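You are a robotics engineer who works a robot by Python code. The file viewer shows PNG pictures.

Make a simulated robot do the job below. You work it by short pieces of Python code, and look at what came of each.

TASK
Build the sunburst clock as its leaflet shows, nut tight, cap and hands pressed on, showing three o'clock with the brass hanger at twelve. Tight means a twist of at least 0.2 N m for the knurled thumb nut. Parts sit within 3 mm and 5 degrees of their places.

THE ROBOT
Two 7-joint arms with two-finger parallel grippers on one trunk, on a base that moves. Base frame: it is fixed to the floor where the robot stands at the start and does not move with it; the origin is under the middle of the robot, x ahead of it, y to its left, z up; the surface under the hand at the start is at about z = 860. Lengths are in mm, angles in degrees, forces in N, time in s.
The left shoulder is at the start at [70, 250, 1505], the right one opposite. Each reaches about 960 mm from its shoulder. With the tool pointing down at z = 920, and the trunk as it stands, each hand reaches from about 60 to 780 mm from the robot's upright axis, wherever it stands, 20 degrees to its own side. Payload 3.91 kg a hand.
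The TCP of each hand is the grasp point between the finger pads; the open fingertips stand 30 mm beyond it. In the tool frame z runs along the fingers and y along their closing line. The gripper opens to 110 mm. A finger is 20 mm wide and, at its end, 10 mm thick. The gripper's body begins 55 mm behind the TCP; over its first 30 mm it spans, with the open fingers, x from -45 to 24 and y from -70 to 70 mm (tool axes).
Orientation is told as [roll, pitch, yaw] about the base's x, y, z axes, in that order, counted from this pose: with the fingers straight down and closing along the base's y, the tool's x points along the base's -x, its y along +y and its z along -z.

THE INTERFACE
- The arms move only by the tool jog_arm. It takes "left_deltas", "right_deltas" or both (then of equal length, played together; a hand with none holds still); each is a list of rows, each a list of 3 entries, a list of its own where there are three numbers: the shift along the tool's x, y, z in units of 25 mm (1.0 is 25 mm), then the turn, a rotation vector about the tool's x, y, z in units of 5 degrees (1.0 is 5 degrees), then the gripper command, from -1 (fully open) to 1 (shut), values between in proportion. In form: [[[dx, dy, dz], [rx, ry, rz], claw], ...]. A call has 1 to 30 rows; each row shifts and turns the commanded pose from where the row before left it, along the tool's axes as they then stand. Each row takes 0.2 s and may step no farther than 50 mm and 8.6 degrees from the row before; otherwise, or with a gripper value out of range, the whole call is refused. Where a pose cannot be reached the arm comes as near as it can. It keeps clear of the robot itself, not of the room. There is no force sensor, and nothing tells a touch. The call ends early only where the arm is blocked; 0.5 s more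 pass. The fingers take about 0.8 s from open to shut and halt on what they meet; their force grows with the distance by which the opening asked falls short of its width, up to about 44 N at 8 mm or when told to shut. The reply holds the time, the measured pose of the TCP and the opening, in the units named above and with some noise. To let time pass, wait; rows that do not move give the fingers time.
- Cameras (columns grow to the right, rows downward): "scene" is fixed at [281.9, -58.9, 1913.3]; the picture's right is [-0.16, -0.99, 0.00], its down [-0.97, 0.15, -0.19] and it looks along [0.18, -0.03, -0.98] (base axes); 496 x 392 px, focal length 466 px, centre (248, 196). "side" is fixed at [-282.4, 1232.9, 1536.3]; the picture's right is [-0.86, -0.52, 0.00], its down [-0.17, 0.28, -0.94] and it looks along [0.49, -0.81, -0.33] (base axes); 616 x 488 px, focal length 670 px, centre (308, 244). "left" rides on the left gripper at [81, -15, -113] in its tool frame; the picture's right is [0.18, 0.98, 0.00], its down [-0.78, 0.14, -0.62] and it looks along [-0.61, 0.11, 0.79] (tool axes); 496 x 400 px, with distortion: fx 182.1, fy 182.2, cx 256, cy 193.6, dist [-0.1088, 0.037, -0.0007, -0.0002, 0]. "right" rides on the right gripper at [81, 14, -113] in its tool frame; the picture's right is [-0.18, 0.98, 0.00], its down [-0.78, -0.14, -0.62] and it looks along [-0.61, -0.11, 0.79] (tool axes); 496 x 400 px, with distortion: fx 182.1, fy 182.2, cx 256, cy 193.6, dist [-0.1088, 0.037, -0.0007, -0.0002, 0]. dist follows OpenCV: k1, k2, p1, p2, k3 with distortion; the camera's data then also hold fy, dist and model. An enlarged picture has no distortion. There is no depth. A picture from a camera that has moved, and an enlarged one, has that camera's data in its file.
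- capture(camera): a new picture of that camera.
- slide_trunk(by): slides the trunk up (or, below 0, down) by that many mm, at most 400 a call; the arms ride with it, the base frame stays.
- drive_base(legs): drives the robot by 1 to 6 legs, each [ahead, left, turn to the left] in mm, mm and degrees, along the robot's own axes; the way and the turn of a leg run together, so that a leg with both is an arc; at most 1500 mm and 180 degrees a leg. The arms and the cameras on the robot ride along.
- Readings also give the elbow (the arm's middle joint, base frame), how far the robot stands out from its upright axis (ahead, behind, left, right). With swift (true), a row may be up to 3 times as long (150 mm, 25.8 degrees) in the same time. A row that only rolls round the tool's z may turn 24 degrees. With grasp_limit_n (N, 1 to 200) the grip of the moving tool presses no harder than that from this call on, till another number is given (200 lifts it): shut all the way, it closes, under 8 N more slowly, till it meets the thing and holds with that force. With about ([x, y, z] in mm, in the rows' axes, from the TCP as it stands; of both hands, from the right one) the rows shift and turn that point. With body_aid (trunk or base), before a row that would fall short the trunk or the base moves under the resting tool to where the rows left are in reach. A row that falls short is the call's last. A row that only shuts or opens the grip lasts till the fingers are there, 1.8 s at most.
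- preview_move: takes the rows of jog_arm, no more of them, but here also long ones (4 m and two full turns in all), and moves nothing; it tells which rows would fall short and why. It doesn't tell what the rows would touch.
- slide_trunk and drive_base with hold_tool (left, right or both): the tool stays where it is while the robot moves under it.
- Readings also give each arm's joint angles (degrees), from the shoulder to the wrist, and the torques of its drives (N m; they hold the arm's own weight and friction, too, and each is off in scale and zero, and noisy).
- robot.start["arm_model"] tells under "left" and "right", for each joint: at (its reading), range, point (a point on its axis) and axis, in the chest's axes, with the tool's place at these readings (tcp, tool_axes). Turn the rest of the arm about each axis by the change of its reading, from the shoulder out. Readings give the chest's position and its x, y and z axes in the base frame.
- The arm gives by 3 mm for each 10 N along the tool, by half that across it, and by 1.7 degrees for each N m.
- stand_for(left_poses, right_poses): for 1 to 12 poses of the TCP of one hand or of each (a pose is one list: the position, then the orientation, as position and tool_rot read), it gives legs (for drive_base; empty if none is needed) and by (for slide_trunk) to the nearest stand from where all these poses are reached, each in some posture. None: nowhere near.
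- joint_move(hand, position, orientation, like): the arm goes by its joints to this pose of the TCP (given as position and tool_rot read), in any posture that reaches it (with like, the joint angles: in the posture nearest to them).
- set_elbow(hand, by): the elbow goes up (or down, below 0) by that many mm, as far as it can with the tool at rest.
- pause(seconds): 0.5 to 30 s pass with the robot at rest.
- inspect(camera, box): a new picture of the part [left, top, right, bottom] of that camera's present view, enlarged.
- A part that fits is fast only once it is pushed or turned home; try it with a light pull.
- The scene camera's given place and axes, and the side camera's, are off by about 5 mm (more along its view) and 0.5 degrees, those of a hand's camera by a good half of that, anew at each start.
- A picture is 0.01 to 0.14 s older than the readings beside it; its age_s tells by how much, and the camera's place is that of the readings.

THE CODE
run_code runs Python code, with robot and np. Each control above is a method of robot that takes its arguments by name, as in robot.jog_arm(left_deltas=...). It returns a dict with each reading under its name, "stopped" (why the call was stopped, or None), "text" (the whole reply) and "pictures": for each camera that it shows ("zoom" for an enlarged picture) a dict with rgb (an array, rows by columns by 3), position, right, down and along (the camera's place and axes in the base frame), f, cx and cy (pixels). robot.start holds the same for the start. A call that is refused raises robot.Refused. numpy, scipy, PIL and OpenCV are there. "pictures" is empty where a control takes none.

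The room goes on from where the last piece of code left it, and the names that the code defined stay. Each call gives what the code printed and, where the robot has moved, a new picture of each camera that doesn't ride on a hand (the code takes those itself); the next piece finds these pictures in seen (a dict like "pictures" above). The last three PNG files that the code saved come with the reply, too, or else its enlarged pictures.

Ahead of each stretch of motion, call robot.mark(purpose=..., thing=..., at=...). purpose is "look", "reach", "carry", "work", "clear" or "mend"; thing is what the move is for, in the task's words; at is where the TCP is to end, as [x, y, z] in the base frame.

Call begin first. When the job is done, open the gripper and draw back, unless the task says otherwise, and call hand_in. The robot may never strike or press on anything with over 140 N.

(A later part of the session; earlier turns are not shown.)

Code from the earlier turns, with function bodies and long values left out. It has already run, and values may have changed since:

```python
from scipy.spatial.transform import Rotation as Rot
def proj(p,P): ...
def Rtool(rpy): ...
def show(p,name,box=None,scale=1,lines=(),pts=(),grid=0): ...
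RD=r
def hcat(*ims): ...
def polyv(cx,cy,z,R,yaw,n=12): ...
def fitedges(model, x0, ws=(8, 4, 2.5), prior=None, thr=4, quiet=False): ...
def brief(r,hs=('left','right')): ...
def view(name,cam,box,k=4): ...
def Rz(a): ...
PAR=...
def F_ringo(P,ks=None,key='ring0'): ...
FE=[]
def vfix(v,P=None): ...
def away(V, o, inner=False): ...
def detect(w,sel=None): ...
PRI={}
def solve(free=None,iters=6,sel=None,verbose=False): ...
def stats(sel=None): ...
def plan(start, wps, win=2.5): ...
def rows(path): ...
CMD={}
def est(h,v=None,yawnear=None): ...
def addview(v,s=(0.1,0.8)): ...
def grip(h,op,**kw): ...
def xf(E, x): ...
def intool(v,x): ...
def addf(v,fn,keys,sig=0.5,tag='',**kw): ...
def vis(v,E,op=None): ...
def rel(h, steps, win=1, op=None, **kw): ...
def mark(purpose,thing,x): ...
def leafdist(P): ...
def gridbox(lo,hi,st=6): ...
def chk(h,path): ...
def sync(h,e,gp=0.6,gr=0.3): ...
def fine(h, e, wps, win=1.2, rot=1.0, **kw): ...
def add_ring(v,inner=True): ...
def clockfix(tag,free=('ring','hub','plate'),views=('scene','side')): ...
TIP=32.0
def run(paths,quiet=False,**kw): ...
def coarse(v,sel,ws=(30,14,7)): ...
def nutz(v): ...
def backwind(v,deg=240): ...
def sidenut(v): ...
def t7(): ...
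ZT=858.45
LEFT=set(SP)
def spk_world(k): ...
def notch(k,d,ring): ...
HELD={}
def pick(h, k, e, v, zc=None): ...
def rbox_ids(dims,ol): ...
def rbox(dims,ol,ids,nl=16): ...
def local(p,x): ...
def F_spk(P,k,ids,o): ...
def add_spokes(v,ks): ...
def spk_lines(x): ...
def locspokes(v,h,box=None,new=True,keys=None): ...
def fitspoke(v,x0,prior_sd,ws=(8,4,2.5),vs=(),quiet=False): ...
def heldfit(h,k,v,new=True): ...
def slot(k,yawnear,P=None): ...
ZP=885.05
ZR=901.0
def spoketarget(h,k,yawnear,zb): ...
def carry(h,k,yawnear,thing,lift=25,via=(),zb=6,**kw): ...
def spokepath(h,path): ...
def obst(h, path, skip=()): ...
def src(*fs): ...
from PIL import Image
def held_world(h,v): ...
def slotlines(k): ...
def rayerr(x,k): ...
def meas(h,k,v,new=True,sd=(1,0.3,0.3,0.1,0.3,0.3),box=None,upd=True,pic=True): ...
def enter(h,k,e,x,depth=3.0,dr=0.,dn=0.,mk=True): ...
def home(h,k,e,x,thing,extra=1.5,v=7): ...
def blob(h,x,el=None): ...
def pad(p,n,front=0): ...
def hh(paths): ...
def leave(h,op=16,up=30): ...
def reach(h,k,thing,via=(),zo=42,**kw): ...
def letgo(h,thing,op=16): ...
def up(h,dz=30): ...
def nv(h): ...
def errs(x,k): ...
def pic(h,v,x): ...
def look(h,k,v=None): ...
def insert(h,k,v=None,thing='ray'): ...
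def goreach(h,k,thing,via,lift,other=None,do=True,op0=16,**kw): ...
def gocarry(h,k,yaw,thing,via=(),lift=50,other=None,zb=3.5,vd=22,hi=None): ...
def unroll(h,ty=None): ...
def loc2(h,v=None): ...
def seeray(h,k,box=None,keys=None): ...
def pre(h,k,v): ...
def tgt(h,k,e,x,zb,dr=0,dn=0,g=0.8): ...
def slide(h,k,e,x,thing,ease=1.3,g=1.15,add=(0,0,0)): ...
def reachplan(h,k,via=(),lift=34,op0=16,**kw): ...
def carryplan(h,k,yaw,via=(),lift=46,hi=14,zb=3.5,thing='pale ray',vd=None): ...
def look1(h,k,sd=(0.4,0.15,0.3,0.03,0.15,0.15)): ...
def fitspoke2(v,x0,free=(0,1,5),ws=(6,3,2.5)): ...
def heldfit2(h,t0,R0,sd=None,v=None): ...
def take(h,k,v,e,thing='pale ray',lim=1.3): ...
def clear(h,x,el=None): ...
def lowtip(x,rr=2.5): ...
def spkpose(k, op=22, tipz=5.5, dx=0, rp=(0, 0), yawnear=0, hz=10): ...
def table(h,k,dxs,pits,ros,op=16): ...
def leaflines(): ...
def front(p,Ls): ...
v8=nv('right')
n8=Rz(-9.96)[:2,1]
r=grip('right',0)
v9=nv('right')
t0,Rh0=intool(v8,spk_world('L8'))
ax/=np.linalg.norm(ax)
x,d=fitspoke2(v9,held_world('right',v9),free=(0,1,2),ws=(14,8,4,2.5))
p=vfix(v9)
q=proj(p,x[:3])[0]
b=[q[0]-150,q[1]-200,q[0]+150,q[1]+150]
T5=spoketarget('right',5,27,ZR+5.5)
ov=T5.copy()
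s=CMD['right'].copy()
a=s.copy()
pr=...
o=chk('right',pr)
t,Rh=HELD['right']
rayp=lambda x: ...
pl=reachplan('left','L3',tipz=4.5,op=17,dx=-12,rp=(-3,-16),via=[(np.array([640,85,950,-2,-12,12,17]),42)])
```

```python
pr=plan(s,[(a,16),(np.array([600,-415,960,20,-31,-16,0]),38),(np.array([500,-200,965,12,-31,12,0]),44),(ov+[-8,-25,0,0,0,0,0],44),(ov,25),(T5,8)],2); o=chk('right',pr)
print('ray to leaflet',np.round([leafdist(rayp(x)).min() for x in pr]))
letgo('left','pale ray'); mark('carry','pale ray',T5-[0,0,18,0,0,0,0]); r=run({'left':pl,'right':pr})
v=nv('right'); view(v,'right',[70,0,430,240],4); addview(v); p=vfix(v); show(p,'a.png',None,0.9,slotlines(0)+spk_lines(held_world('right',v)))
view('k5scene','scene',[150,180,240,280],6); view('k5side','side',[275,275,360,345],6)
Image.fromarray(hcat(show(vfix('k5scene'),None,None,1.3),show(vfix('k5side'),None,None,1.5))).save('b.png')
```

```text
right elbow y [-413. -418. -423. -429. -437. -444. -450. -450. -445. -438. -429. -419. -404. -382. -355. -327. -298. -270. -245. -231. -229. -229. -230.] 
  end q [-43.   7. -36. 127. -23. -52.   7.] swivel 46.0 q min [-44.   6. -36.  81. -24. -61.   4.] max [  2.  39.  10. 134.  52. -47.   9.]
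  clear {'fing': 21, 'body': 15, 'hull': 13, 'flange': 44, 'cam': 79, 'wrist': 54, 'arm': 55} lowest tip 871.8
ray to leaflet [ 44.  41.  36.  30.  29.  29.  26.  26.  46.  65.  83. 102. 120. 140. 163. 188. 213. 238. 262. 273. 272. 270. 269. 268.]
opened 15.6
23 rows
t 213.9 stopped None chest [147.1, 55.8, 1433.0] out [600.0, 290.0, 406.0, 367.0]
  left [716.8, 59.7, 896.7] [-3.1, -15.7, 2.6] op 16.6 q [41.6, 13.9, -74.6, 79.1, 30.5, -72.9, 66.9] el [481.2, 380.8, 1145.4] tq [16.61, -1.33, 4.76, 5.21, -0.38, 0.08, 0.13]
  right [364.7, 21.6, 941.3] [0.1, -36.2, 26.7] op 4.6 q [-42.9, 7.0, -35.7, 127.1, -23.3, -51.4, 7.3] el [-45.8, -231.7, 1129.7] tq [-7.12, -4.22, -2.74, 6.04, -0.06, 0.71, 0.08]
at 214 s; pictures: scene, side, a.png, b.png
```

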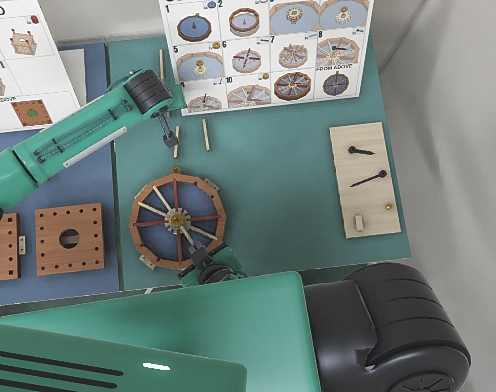

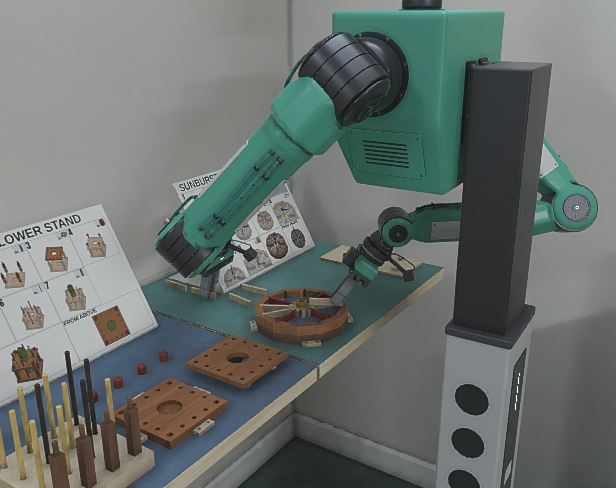

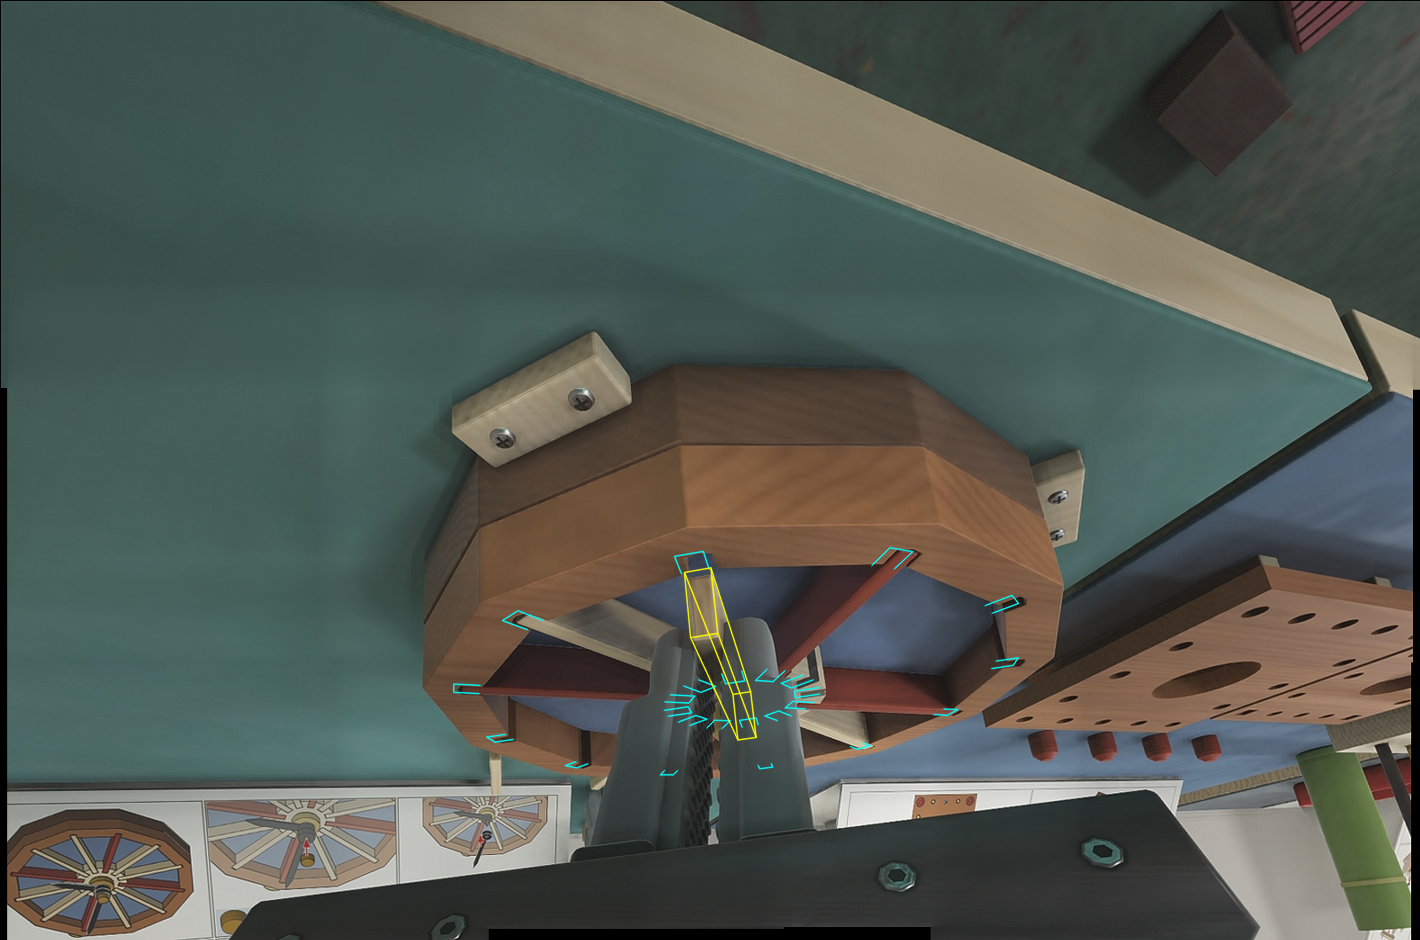

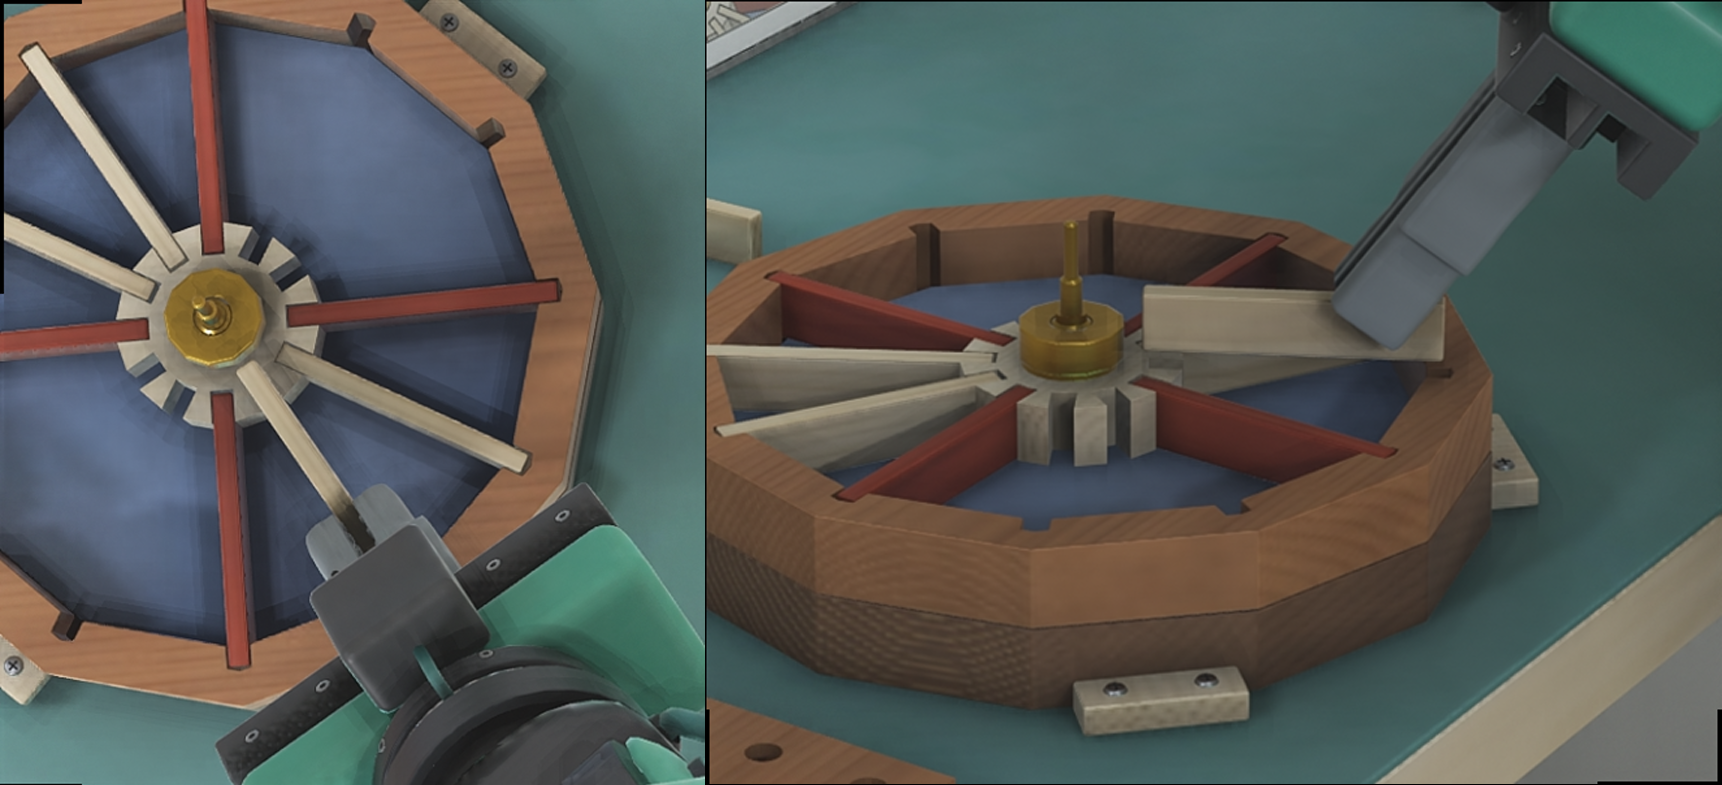

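```python
old={k:PAR[k].copy() for k in('ring','hub','plate')}; print(old)
clockfix('k5b')
def loc3(h,v=None):
    new=v is None; v=v or nv(h)
    if new: view(v,h,[130,50,400,225],5)
    FE[:]=[f for f in FE if f['v']!=v]; PAR.pop('d'+v,None); addview(v); PRI['d'+v]=(PRI['d'+v][0],np.repeat([0.12,1.5],3)); add_ring(v)
    o=vfix(v)['position']; far=away(polyv(*PAR['ring'][[0,1,3,4,2]]),o); near=[k for k in range(12) if k not in far]
    addf(v,lambda P,ks=near:F_ringo(P,ks,'ring'),['ring'],tag='ringn',sig=0.8)
    coarse(v,lambda f:f['tag'] in('ringo','ringi'))
    for w in(6,4,2.5): detect(w,lambda f:f['v']==v); solve(['d'+v],4)
    e=est(h,v); print(v,'e',e[:6],'sd',solve.sd['d'+v],'e-cmd',(e-CMD[h])[:3],'j4',RD[h+'_joint torques'][3],end=' '); stats(lambda f:f['v']==v); return v,e
v,e=loc3('right'); p=vfix(v)
RL=lambda:[(np.vstack([a_,a_[:1]]),(255,0,255)) for a_ in(polyv(*PAR['ring'][[0,1,3,4,2]]),polyv(*PAR['ring'][[0,1,3,5,2]]))]
x=held_world('right',v); rayerr(x,5)
show(p,'a.png',None,1,slotlines(0)+spk_lines(x)+RL())
Image.fromarray(hcat(show(vfix('k5scene'),None,[120,230,330,450],3.3,spk_lines(x)+slotlines(0)),show(vfix('k5side'),None,[270,150,510,290],4,spk_lines(x)+slotlines(0)))).save('b.png')
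```

```text
{'ring': array([448.74,  63.11,  -3.42, 900.94, 105.61,  89.86]), 'hub': array([448.69,  62.94, 901.03,  -3.79]), 'plate': array([448.91,  62.62,  -3.41, 885.12,  89.12])}
ring [448.92  63.25  -3.35 900.92 105.61  89.86]  sd [0.03 0.03 0.08 0.03 0.   0.  ]
hub [448.66  62.95 901.1   -3.79]  sd [0.04 0.03 0.04 0.08]
plate [448.93  62.66  -3.41 885.12  89.12]  sd [0.05 0.06 0.   0.   0.  ]
104right e [365.62  20.99 941.2    0.11 -36.2   26.65] sd [0.02 0.02 0.07 0.07 0.11 0.04] e-cmd [-0.35 -0.76 -1.94] j4 6.04 104right [('ringo', 45, 0.15), ('ringi', 32, 0.18), ('ringn', 25, 1.21)]
 ray vs slot 5: radial 0.74, lateral inner 0.35 outer 0.41, bottom over ring top inner 3.60 outer 3.55, roll 0.09
at 214 s; pictures: a.png, b.png
```

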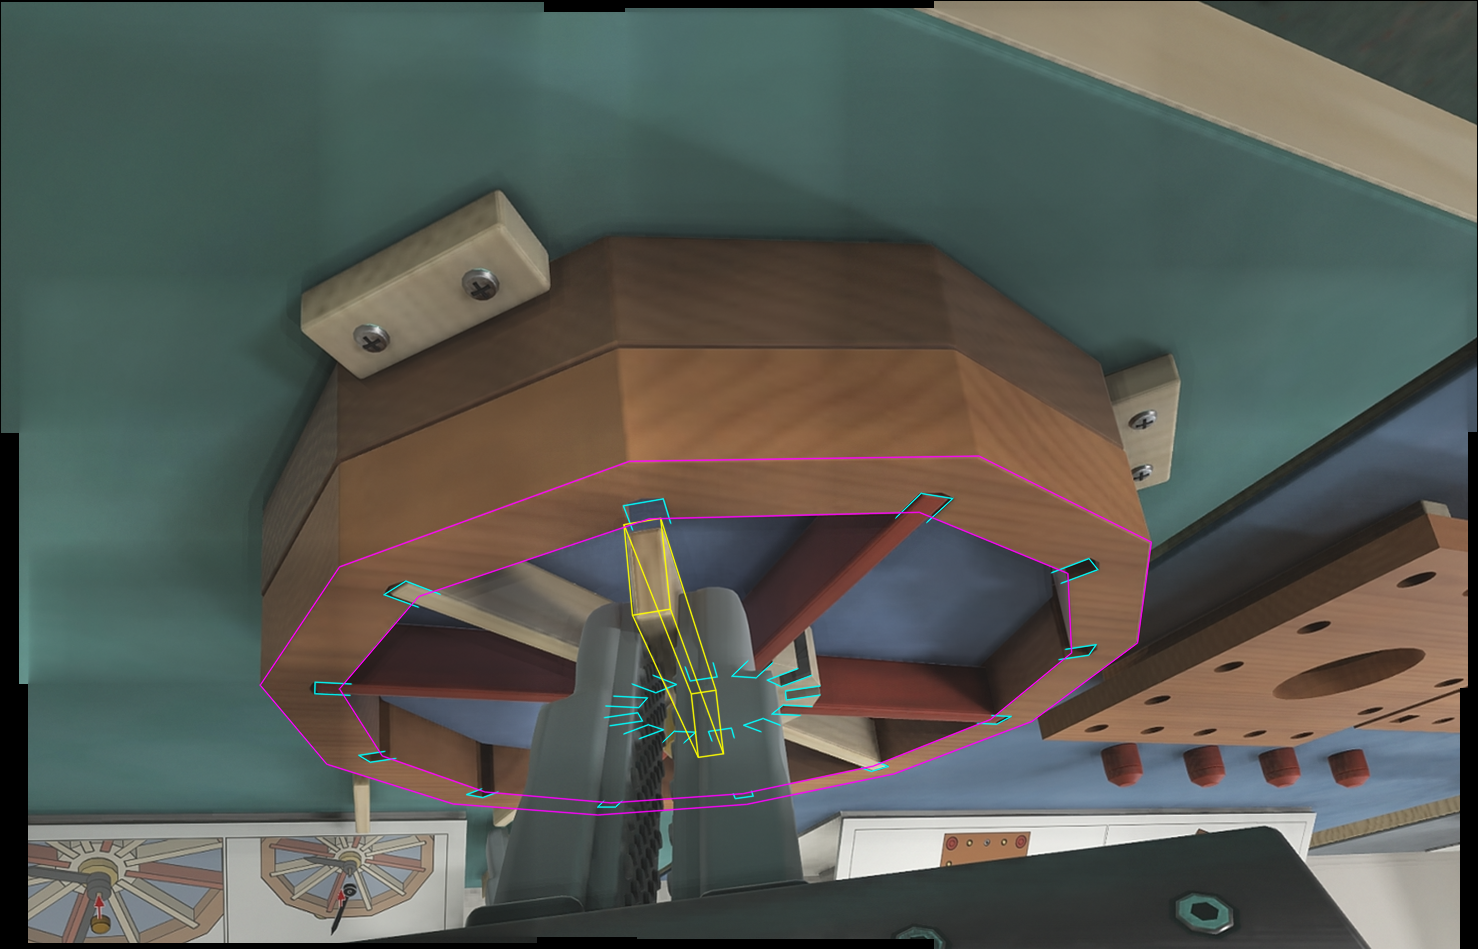

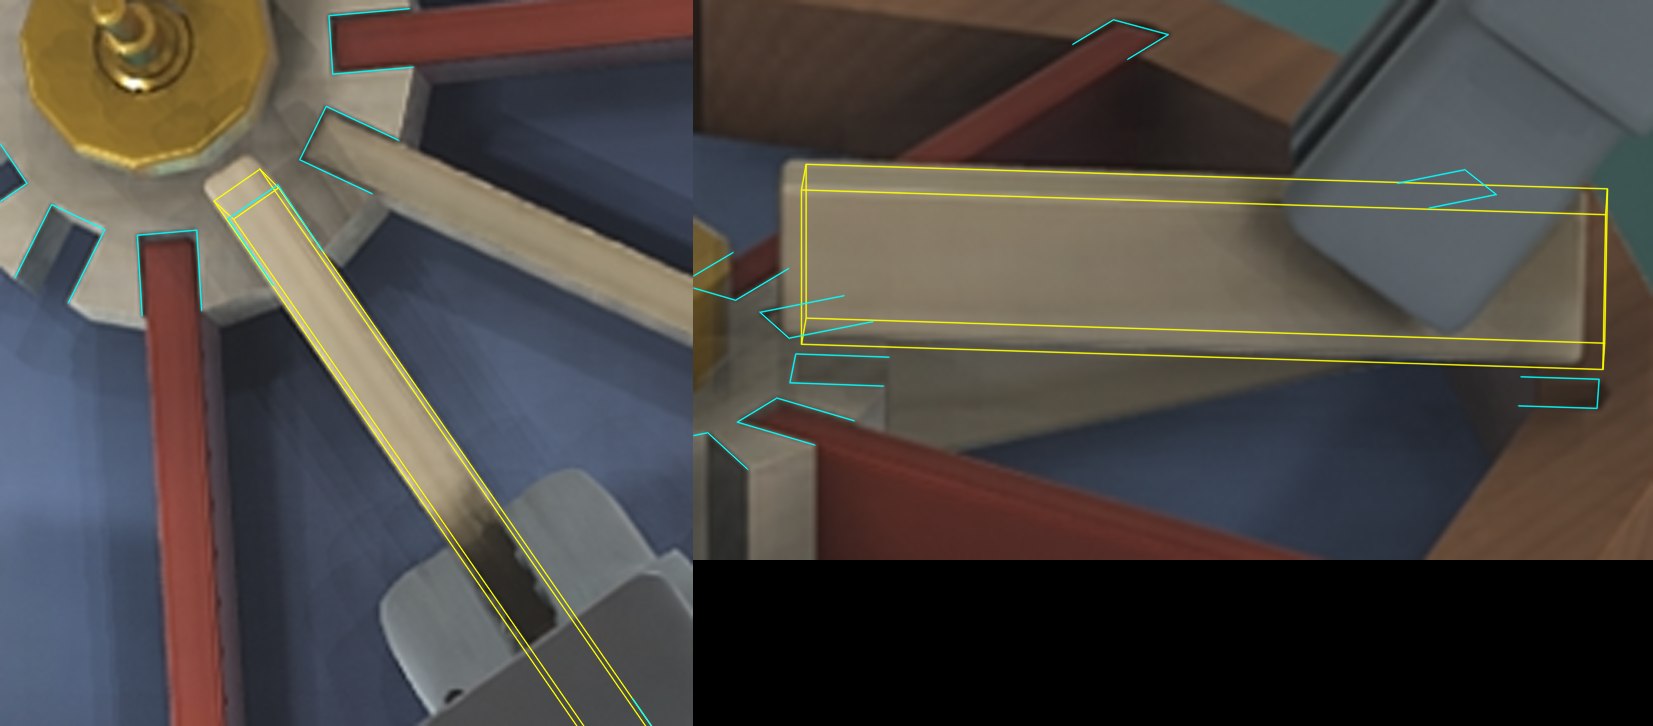

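```python
def fitspoke3(vs,x0,free=(0,1,2,4,5),ws=(7,4,2.5),clip=None):
    R0_=Rot.from_euler('xyz',x0[3:6],degrees=True).as_matrix(); sets=[]
    for u in vs:
        p=vfix(u); ol=local(p,x0); E=rbox(PAR['sd'],ol,rbox_ids(PAR['sd'],ol),30); m=vis(u,xf(E,x0))
        if clip: m=m&clip(u,E)
        sets.append((p,E[m]))
    def X(f):
        d=np.zeros(6); d[list(free)]=f; return np.r_[x0[:3]+R0_@d[:3],Rot.from_matrix(R0_@Rot.from_rotvec(np.radians(d[3:])).as_matrix()).as_euler('xyz',degrees=True)]
    f=fitedges(lambda f:[(p,xf(E,X(f))) for p,E in sets],np.zeros(len(free)),ws,thr=3,prior=lambda f:f*np.array([0.05 if i<3 else 0.5 for i in free])); return X(f),f
x0=held_world('right',v); x0[:3]+=Rz(x0[5])@[1.9,0,0.6]
clip=lambda u,E: (E[:,0]>0) if 'scene' in u else (((E[:,0]>-3)|(E[:,2]<-5)) if 'side' in u else np.ones(len(E),bool))
for vs in(['k5scene','k5side'],['k5scene','k5side',v]):
    x,d=fitspoke3(vs,x0,clip=clip,ws=(4,3,2.5)); print(d,intool(v,x)[0]); rayerr(x,5)
HELD['right']=intool(v,x); t,Rh=HELD['right']; print('corners',Rh.T@([10,0,TIP]-t),Rh.T@([-10,0,TIP]-t),Rh.T@([10,0,TIP-15]-t))
p=vfix(v); q=proj(p,x[:3])[0]
Image.fromarray(hcat(show(vfix('k5scene'),None,[170,260,280,380],5,spk_lines(x)+slotlines(0)),show(p,None,[q[0]-120,q[1]-190,q[0]+80,q[1]+30],3,spk_lines(x)+slotlines(0)))).save('a.png'); show(vfix('k5side'),'b.png',[270,150,510,290],5,spk_lines(x)+slotlines(0))
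```

```text
n [38, 58] of [38, 58] mad px 0.25
[ 0.09  0.13 -0.02 -0.51 -0.15] [-13.75   0.08  44.8 ]
 ray vs slot 5: radial -1.32, lateral inner 0.31 outer 0.17, bottom over ring top inner 4.52 outer 3.81, roll 0.09
n [38, 58, 13] of [38, 58, 13] mad px 0.28
[ 0.04 -0.   -0.14 -0.89  0.17] [-13.63  -0.05  44.87]
 ray vs slot 5: radial -1.32, lateral inner 0.24 outer 0.52, bottom over ring top inner 4.65 outer 3.43, roll 0.09
corners [-26.73   0.13  -3.14] [-10.4    0.08   8.41] [-35.39   0.16   9.11]
at 214 s; pictures: a.png, b.png
```

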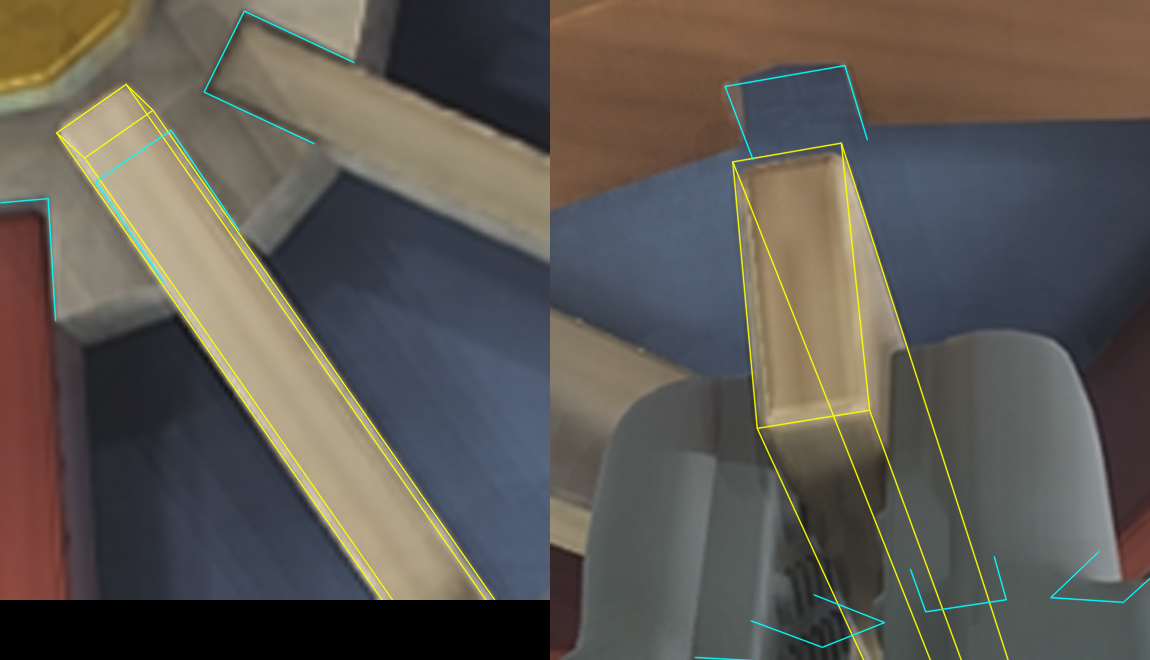

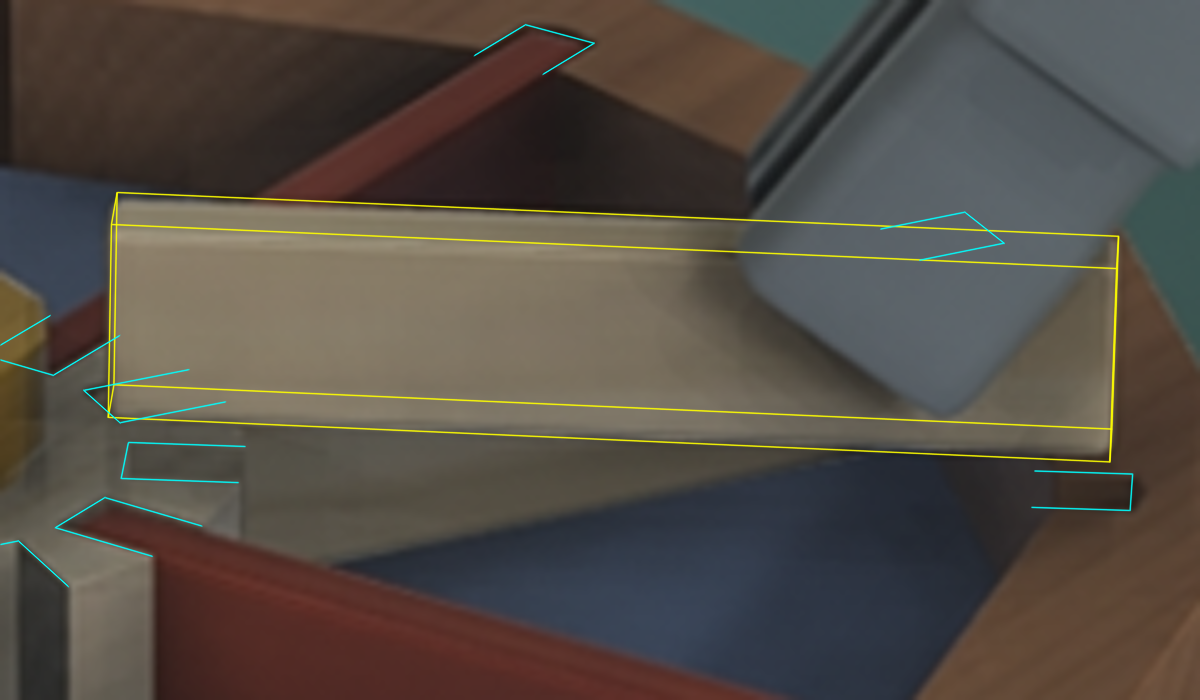

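```python
x=fitspoke3(['k5scene','k5side'],x0,clip=clip,ws=(4,3,2.5))[0]; t,_=intool(v,x); t[1]=0
a_=np.radians(36.164-0.35); Rh_=np.c_[[-np.cos(a_),0,np.sin(a_)],[0,1,0],[-np.sin(a_),0,-np.cos(a_)]]; HELD['right']=(t,Rh_); x=held_world('right',v); rayerr(x,5)
def look3(h,k):
    v,e=loc3(h); x=held_world(h,v); rayerr(x,k); return v,e,x
def sidepic(x,name='b.png',box=[275,275,360,345]):
    u=nv('side'); view(u,'side',box,6); p=vfix(u); q=proj(p,x[:3])[0]; b=[q[0]-130,q[1]-80,q[0]+130,q[1]+70]
    Image.fromarray(np.vstack([show(p,None,b,4),show(p,None,b,4,spk_lines(x)+slotlines(0))])).save(name); return u
h,k='right',5; mark('carry','pale ray',CMD[h][:3]-[0,0,11])
fine(h,e,[(tgt(h,k,e,x,ZR+1.4),3)],win=0.3,quiet=True); v,e,x=look3(h,k)
fine(h,e,[(tgt(h,k,e,x,max(x[2]-8,ZR+0.8)),1,None,0.7),(tgt(h,k,e,x,ZR-2.5),3)],win=0.3,quiet=True); v,e,x=look3(h,k)
u=sidepic(x)
```

```text
n [38, 58] of [38, 58] mad px 0.25
 ray vs slot 5: radial -1.30, lateral inner 0.30 outer 0.36, bottom over ring top inner 4.42 outer 3.91, roll 0.09
105right e [365.19  21.08 938.75   0.09 -36.2   26.67] sd [0.02 0.02 0.07 0.07 0.11 0.04] e-cmd [ 0.12 -0.56 -1.88] j4 5.96 105right [('ringo', 45, 0.16), ('ringi', 32, 0.18), ('ringn', 25, 1.67)]
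 ray vs slot 5: radial -0.96, lateral inner 0.02 outer 0.09, bottom over ring top inner 1.97 outer 1.46, roll 0.07
106right e [364.79  20.86 935.87  -0.01 -35.52  26.7 ] sd [0.02 0.02 0.07 0.07 0.11 0.04] e-cmd [ 0.27 -0.62 -0.8 ] j4 5.88 106right [('ringo', 44, 0.13), ('ringi', 32, 0.21), ('ringn', 26, 1.47)]
 ray vs slot 5: radial -0.07, lateral inner 0.13 outer 0.16, bottom over ring top inner -1.80 outer -1.42, roll -0.01
at 215 s; pictures: scene, side, b.png
```

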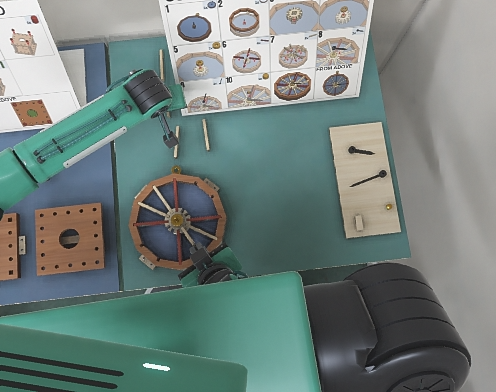

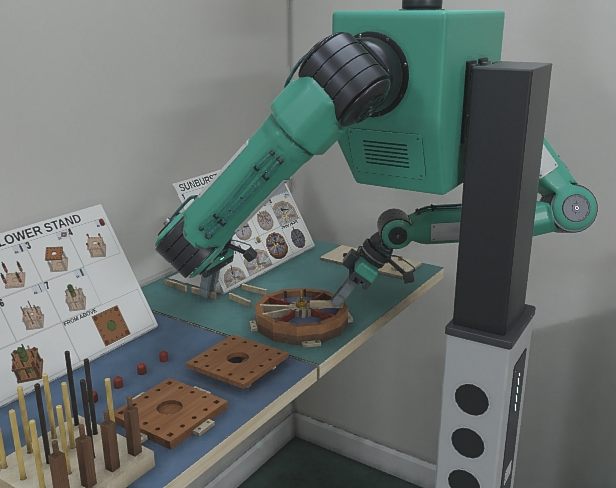

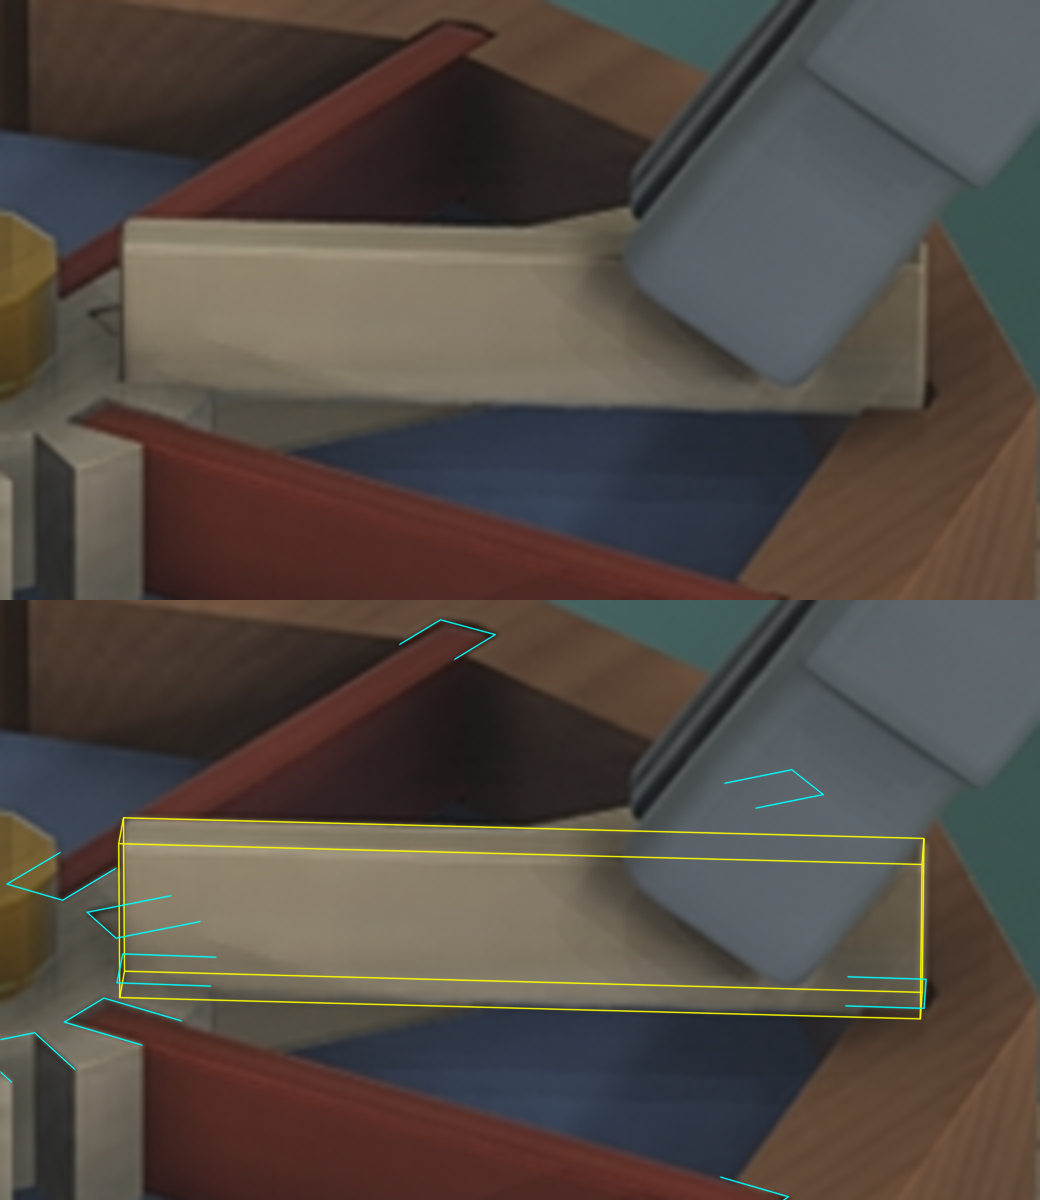

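```python
mark('work','pale ray',CMD[h][:3]-[0,0,6]); r=rel(h,[([0,0,-6],3)],win=0.8,quiet=True); brief(r,[h]); v,e,x=look3(h,k); u=sidepic(x)
p=vfix(v); q=proj(p,x[:3])[0]; show(p,'a.png',[q[0]-200,q[1]-190,q[0]+160,q[1]+60],3)
```

```text
t 216.5 stopped None chest [146.9, 55.9, 1433.0] out [600.0, 290.0, 407.0, 365.0]
  right [364.8, 23.1, 930.5] [0.0, -35.5, 26.7] op 4.6 q [-42.4, 6.8, -35.4, 125.5, -23.1, -51.0, 7.5] el [-42.4, -231.4, 1127.3] tq [-6.56, -5.08, -2.99, 5.87, 0.0, 0.69, 0.08]
108right e [365.12  21.16 930.33  -0.03 -35.45  26.74] sd [0.01 0.02 0.07 0.07 0.11 0.04] e-cmd [ 0.6  -0.31 -0.33] j4 5.87 108right [('ringo', 44, 0.17), ('ringi', 32, 0.26), ('ringn', 29, 1.57)]
 ray vs slot 5: radial -0.45, lateral inner -0.02 outer 0.05, bottom over ring top inner -7.43 outer -6.95, roll -0.02
at 216 s; pictures: scene, side, b.png, a.png
```

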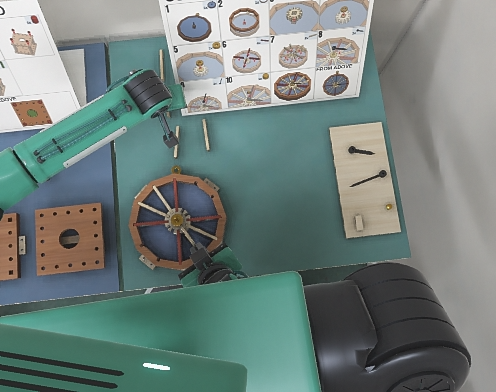

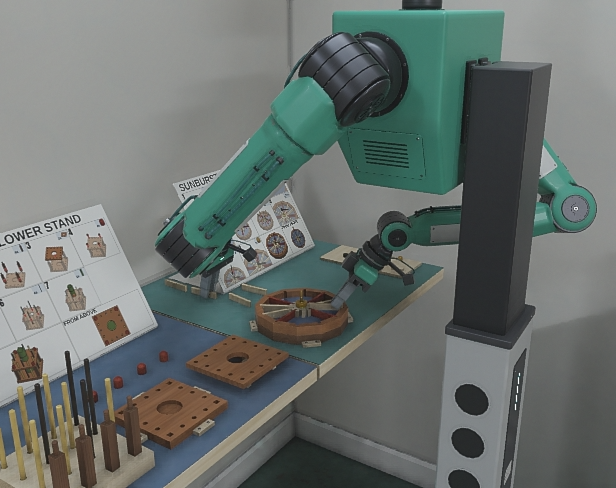

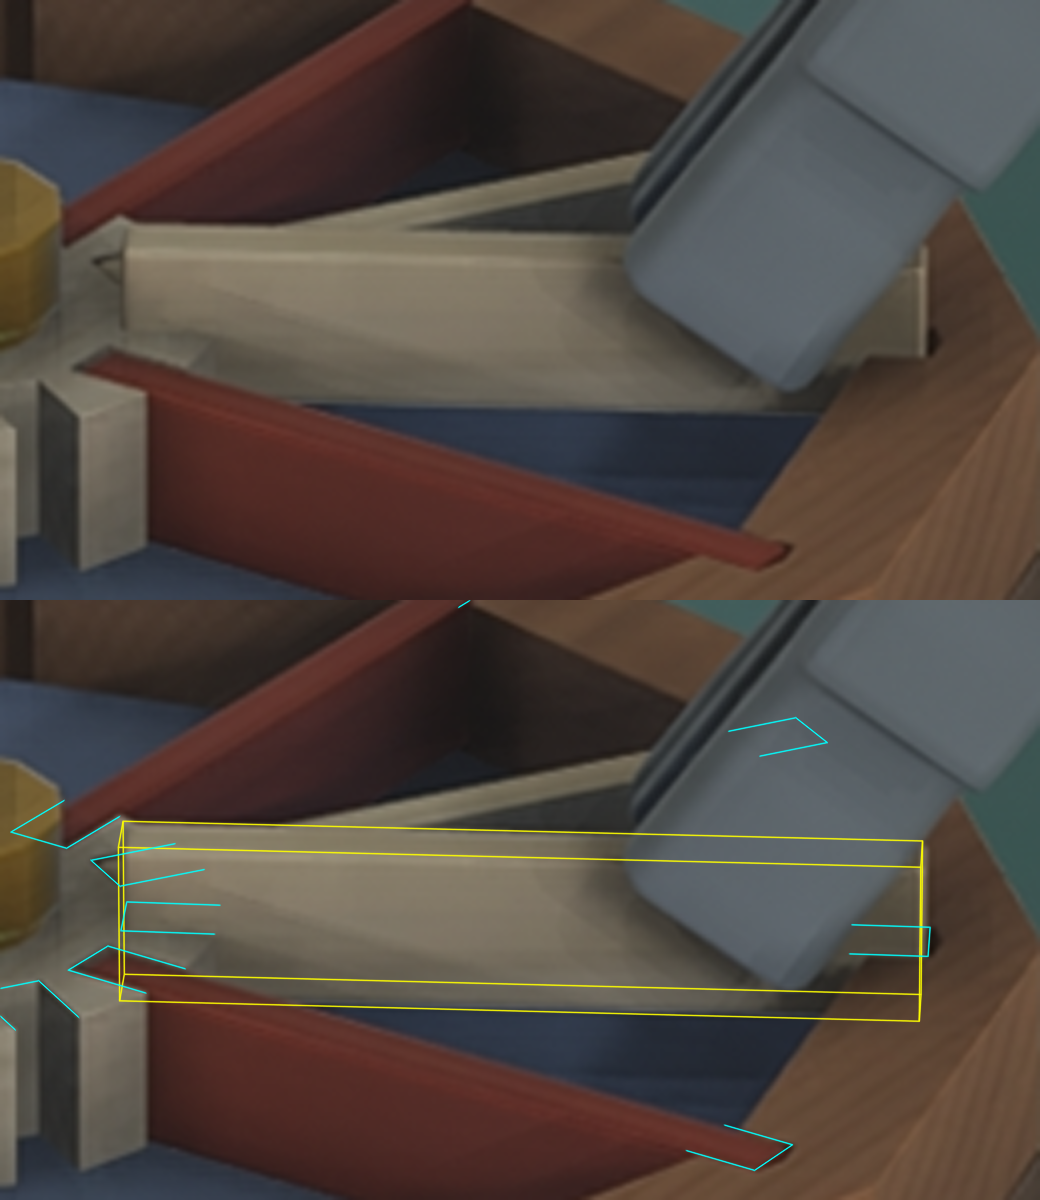

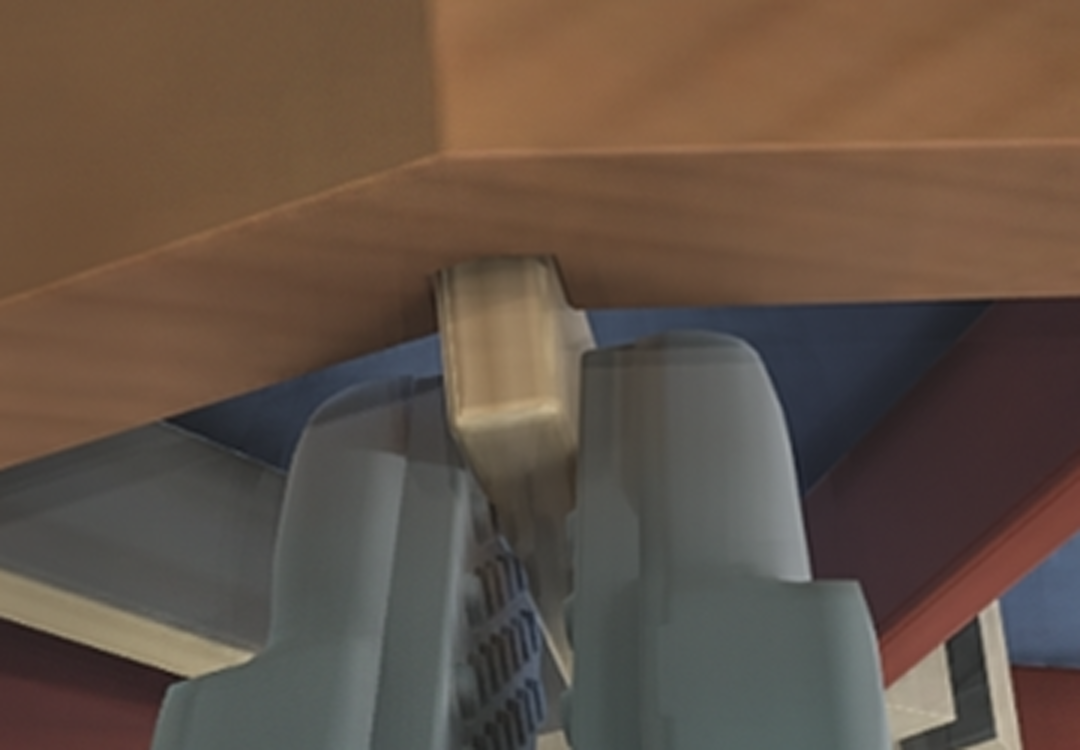

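```python
letgo('right','pale ray',op=10)
xs=x.copy(); xs[2]=ZP+8; xs[3:5]=0; u=sidepic(xs)
vl,el=seeray('left','L3',box=[120,0,400,225])
print('low tip',lowtip(el)-ZT,clear('left',el))
```

```text
opened 8.9
111left est [716.54  59.21 895.44  -3.08 -15.74   2.49  17.  ] sd [0.07 0.06 0.02 0.05 0.04 0.08] e-cmd [-0.02  0.63 -1.24  0.05  0.24  0.19]
111left [('L3', 29, 0.26), ('L4', 4, 0.24), ('L5', 23, 0.48), ('L6', 21, 0.18)]
ray in tool [-12.14  -0.69  33.62] tip 6.2293480993189405
low tip 3.2714552475929395 {'fing': np.float64(10.157087977127135), 'body': np.float64(19.56033760733384), 'hull': np.float64(12.371023796962175), 'flange': np.float64(42.02384121983661), 'cam': np.float64(92.07769641649288), 'wrist': np.float64(69.46286300886487)}
at 217 s; pictures: scene, side, b.png, left2.png
```

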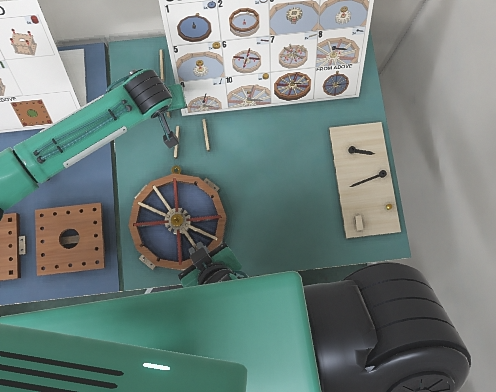

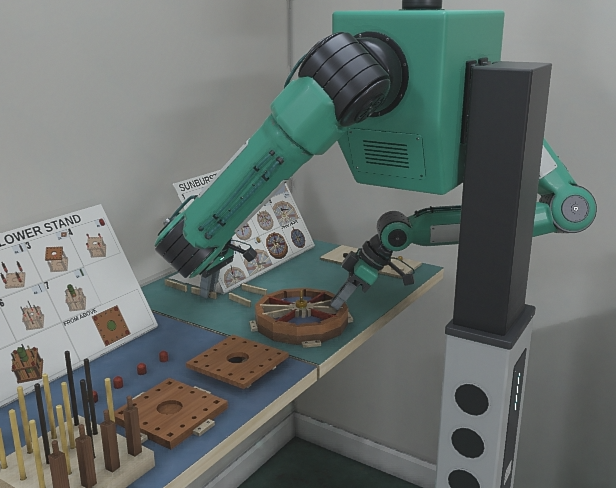

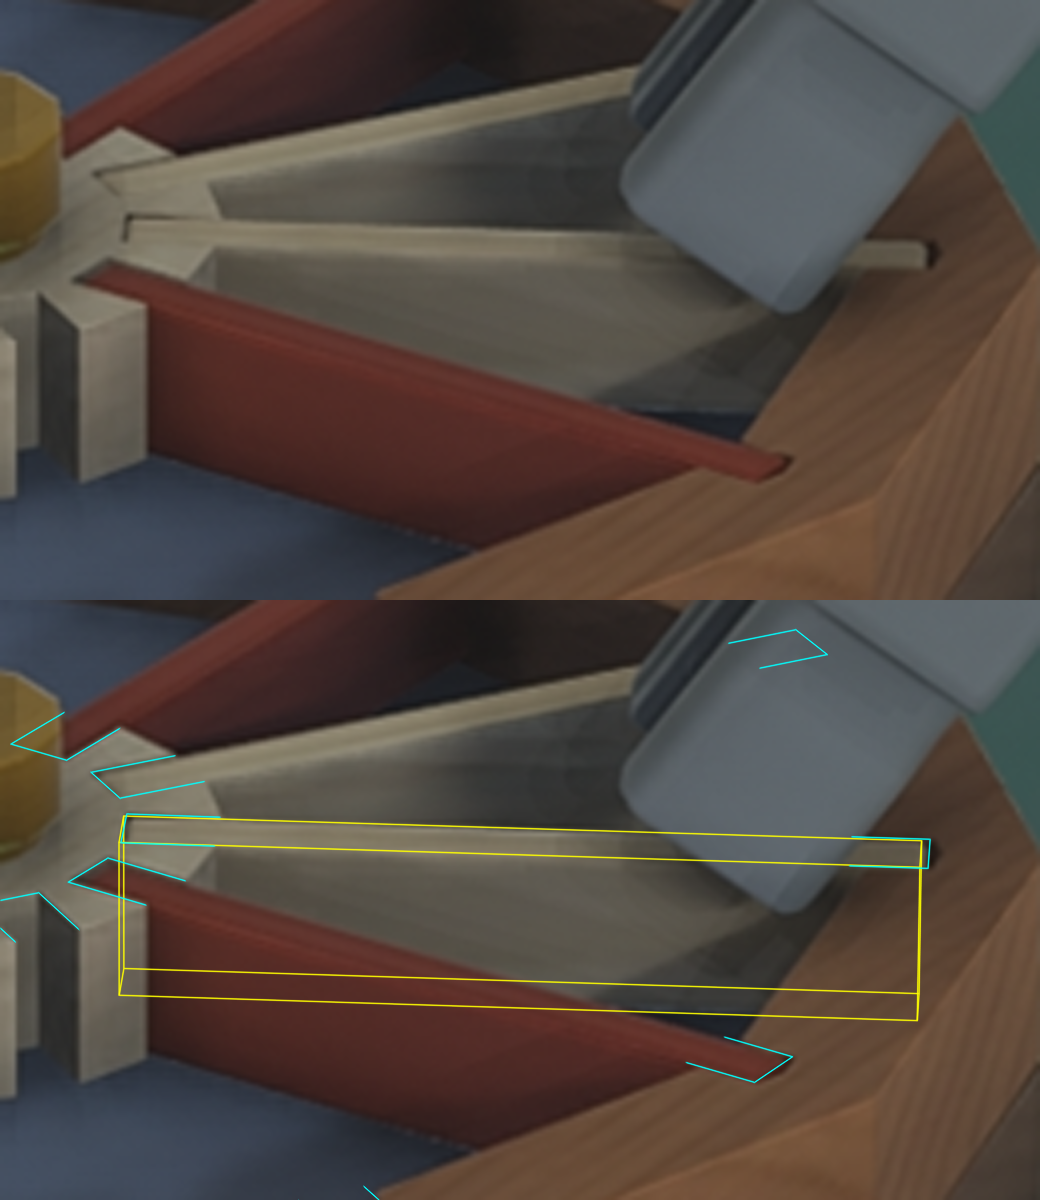

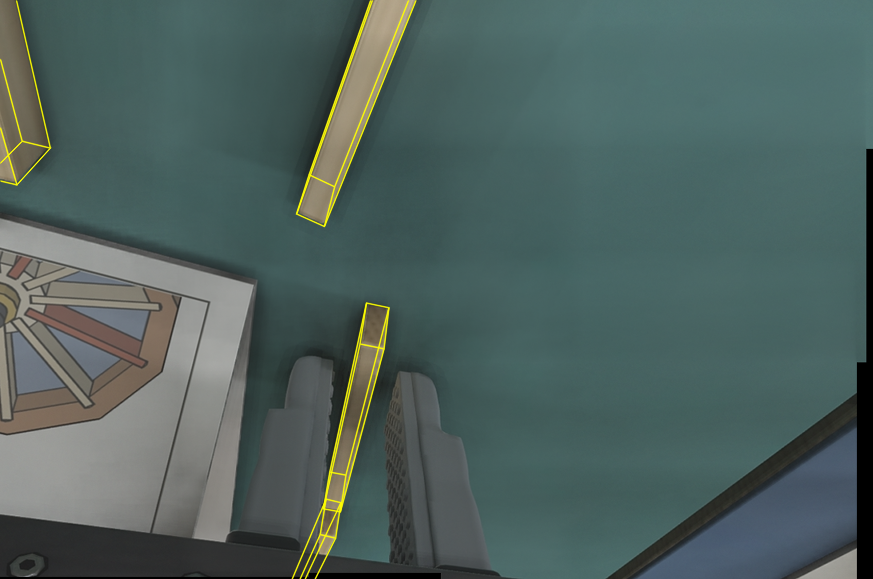

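```python
def pre(h,k,v):
    t,Rh0=intool(v,spk_world(k)); ax=Rh0[:,0].copy(); print(h,'before grip',t,'skew',np.degrees(ax[1]).round(2)); ax[1]=0; ax/=np.linalg.norm(ax)
    return t,np.c_[ax,[0,1,0],np.cross(ax,[0,1,0])]
pl_=pre('left','L3',vl); mark('reach','pale ray',CMD['left']); r=grip('left',0); print(r['left_opening']); LEFT.discard('L3'); heldfit2('left',*pl_); sync('left',el,0.5,0.3)
t,Rh=HELD['left']; print('corners',Rh.T@([10,0,TIP]-t),Rh.T@([-10,0,TIP]-t))
sync('right',e,0.5,0.3)
T8=spoketarget('left',8,-63,ZR+4); print(T8); ov=T8.copy(); ov[2]+=15
s=CMD['left'].copy(); a=s.copy(); a[:3]+=[-12,2,46]
pl=plan(s,[(a,18),(np.array([640,90,952,0,-16,-12,0]),40),(np.array([480,135,956,0,-16,-50,0]),42),(ov,36),(T8,7)],2); o=chk('left',pl); obst('left',pl)
rayp=lambda h,x:(gridbox([-37.5,-3,-8],[37.5,3,8],6)@HELD[h][1].T+HELD[h][0])@Rtool(x[3:6]).T+x[:3]
print('ray to leaflet',np.round([leafdist(rayp('left',x)).min() for x in pl]))
s=CMD['right'].copy(); b=s.copy(); b[:3]+=[-6,-3,28]; b[6]=12
pr=plan(s,[(b,16),(np.array([450,-80,958,0,-18,14,18]),38)]+reach('right','L6','',tipz=5.5),2); chk('right',pr); obst('right',pr[2:],skip=['L6']); hh({'left':pl,'right':pr}); print(len(pl),len(pr))
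```

```text
left before grip [-12.14  -0.69  33.62] skew -0.22
4.7
n [18] of [18] mad px 0.37
held [-12.27  -0.38  33.66] angles [-0.23 15.77 -0.83] change [ 0.13 -0.48 -0.8 ]
  tracking error [-0.02  0.63 -1.24  0.05  0.24  0.19]
corners [-21.88   0.07  -4.46] [-2.64  0.34  0.98]
  tracking error [ 0.6  -0.31 -0.33  0.05  0.1   0.17]
[414.07 132.81 942.06  -0.   -15.77 -62.71   0.  ]
left elbow y [386. 390. 397. 411. 434. 458. 479. 498. 515. 531. 542. 547. 548. 548. 547. 547.] 
  end q [ 38.  40. -98. 128.  23. -71.  33.] swivel 67.0 q min [ 38.  14. -98.  80.  23. -80.  33.] max [ 43.  40. -74. 129.  32. -71.  68.]
  clear {'fing': 19, 'body': 21, 'hull': 15, 'flange': 45, 'cam': 95, 'wrist': 73, 'arm': 113} lowest tip 865.3
  over {'hanger': 29.0, 'ring': 4.0, 'nut': -7.0}
ray to leaflet [ 28.  29.  29.  31.  37.  43.  60.  82. 108. 137. 167. 201. 236. 259. 264. 263. 263.]
right elbow y [-229. -229. -228. -222. -214. -204. -186. -162. -141. -126. -115. -113. -118. -124. -129. -133.] 
  end q [   8.   -8.  -17.   89.   -5. -100.   17.] swivel 6.0 q min [ -43.  -11.  -36.   89.  -23. -104.    4.] max [  8.   7. -15. 132.  -5. -52.  17.]
  clear {'fing': 41, 'body': 50, 'hull': 50, 'flange': 72, 'cam': 134, 'wrist': 84, 'arm': 123} lowest tip 864.0
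  over {'ring': 12.1, 'hanger': 37.1}
hand to hand [181 181 175 154 114  91  72  39  30  66  86  99 109 115 119 122]
17 17
at 218 s; pictures: scene, side, left.png
```

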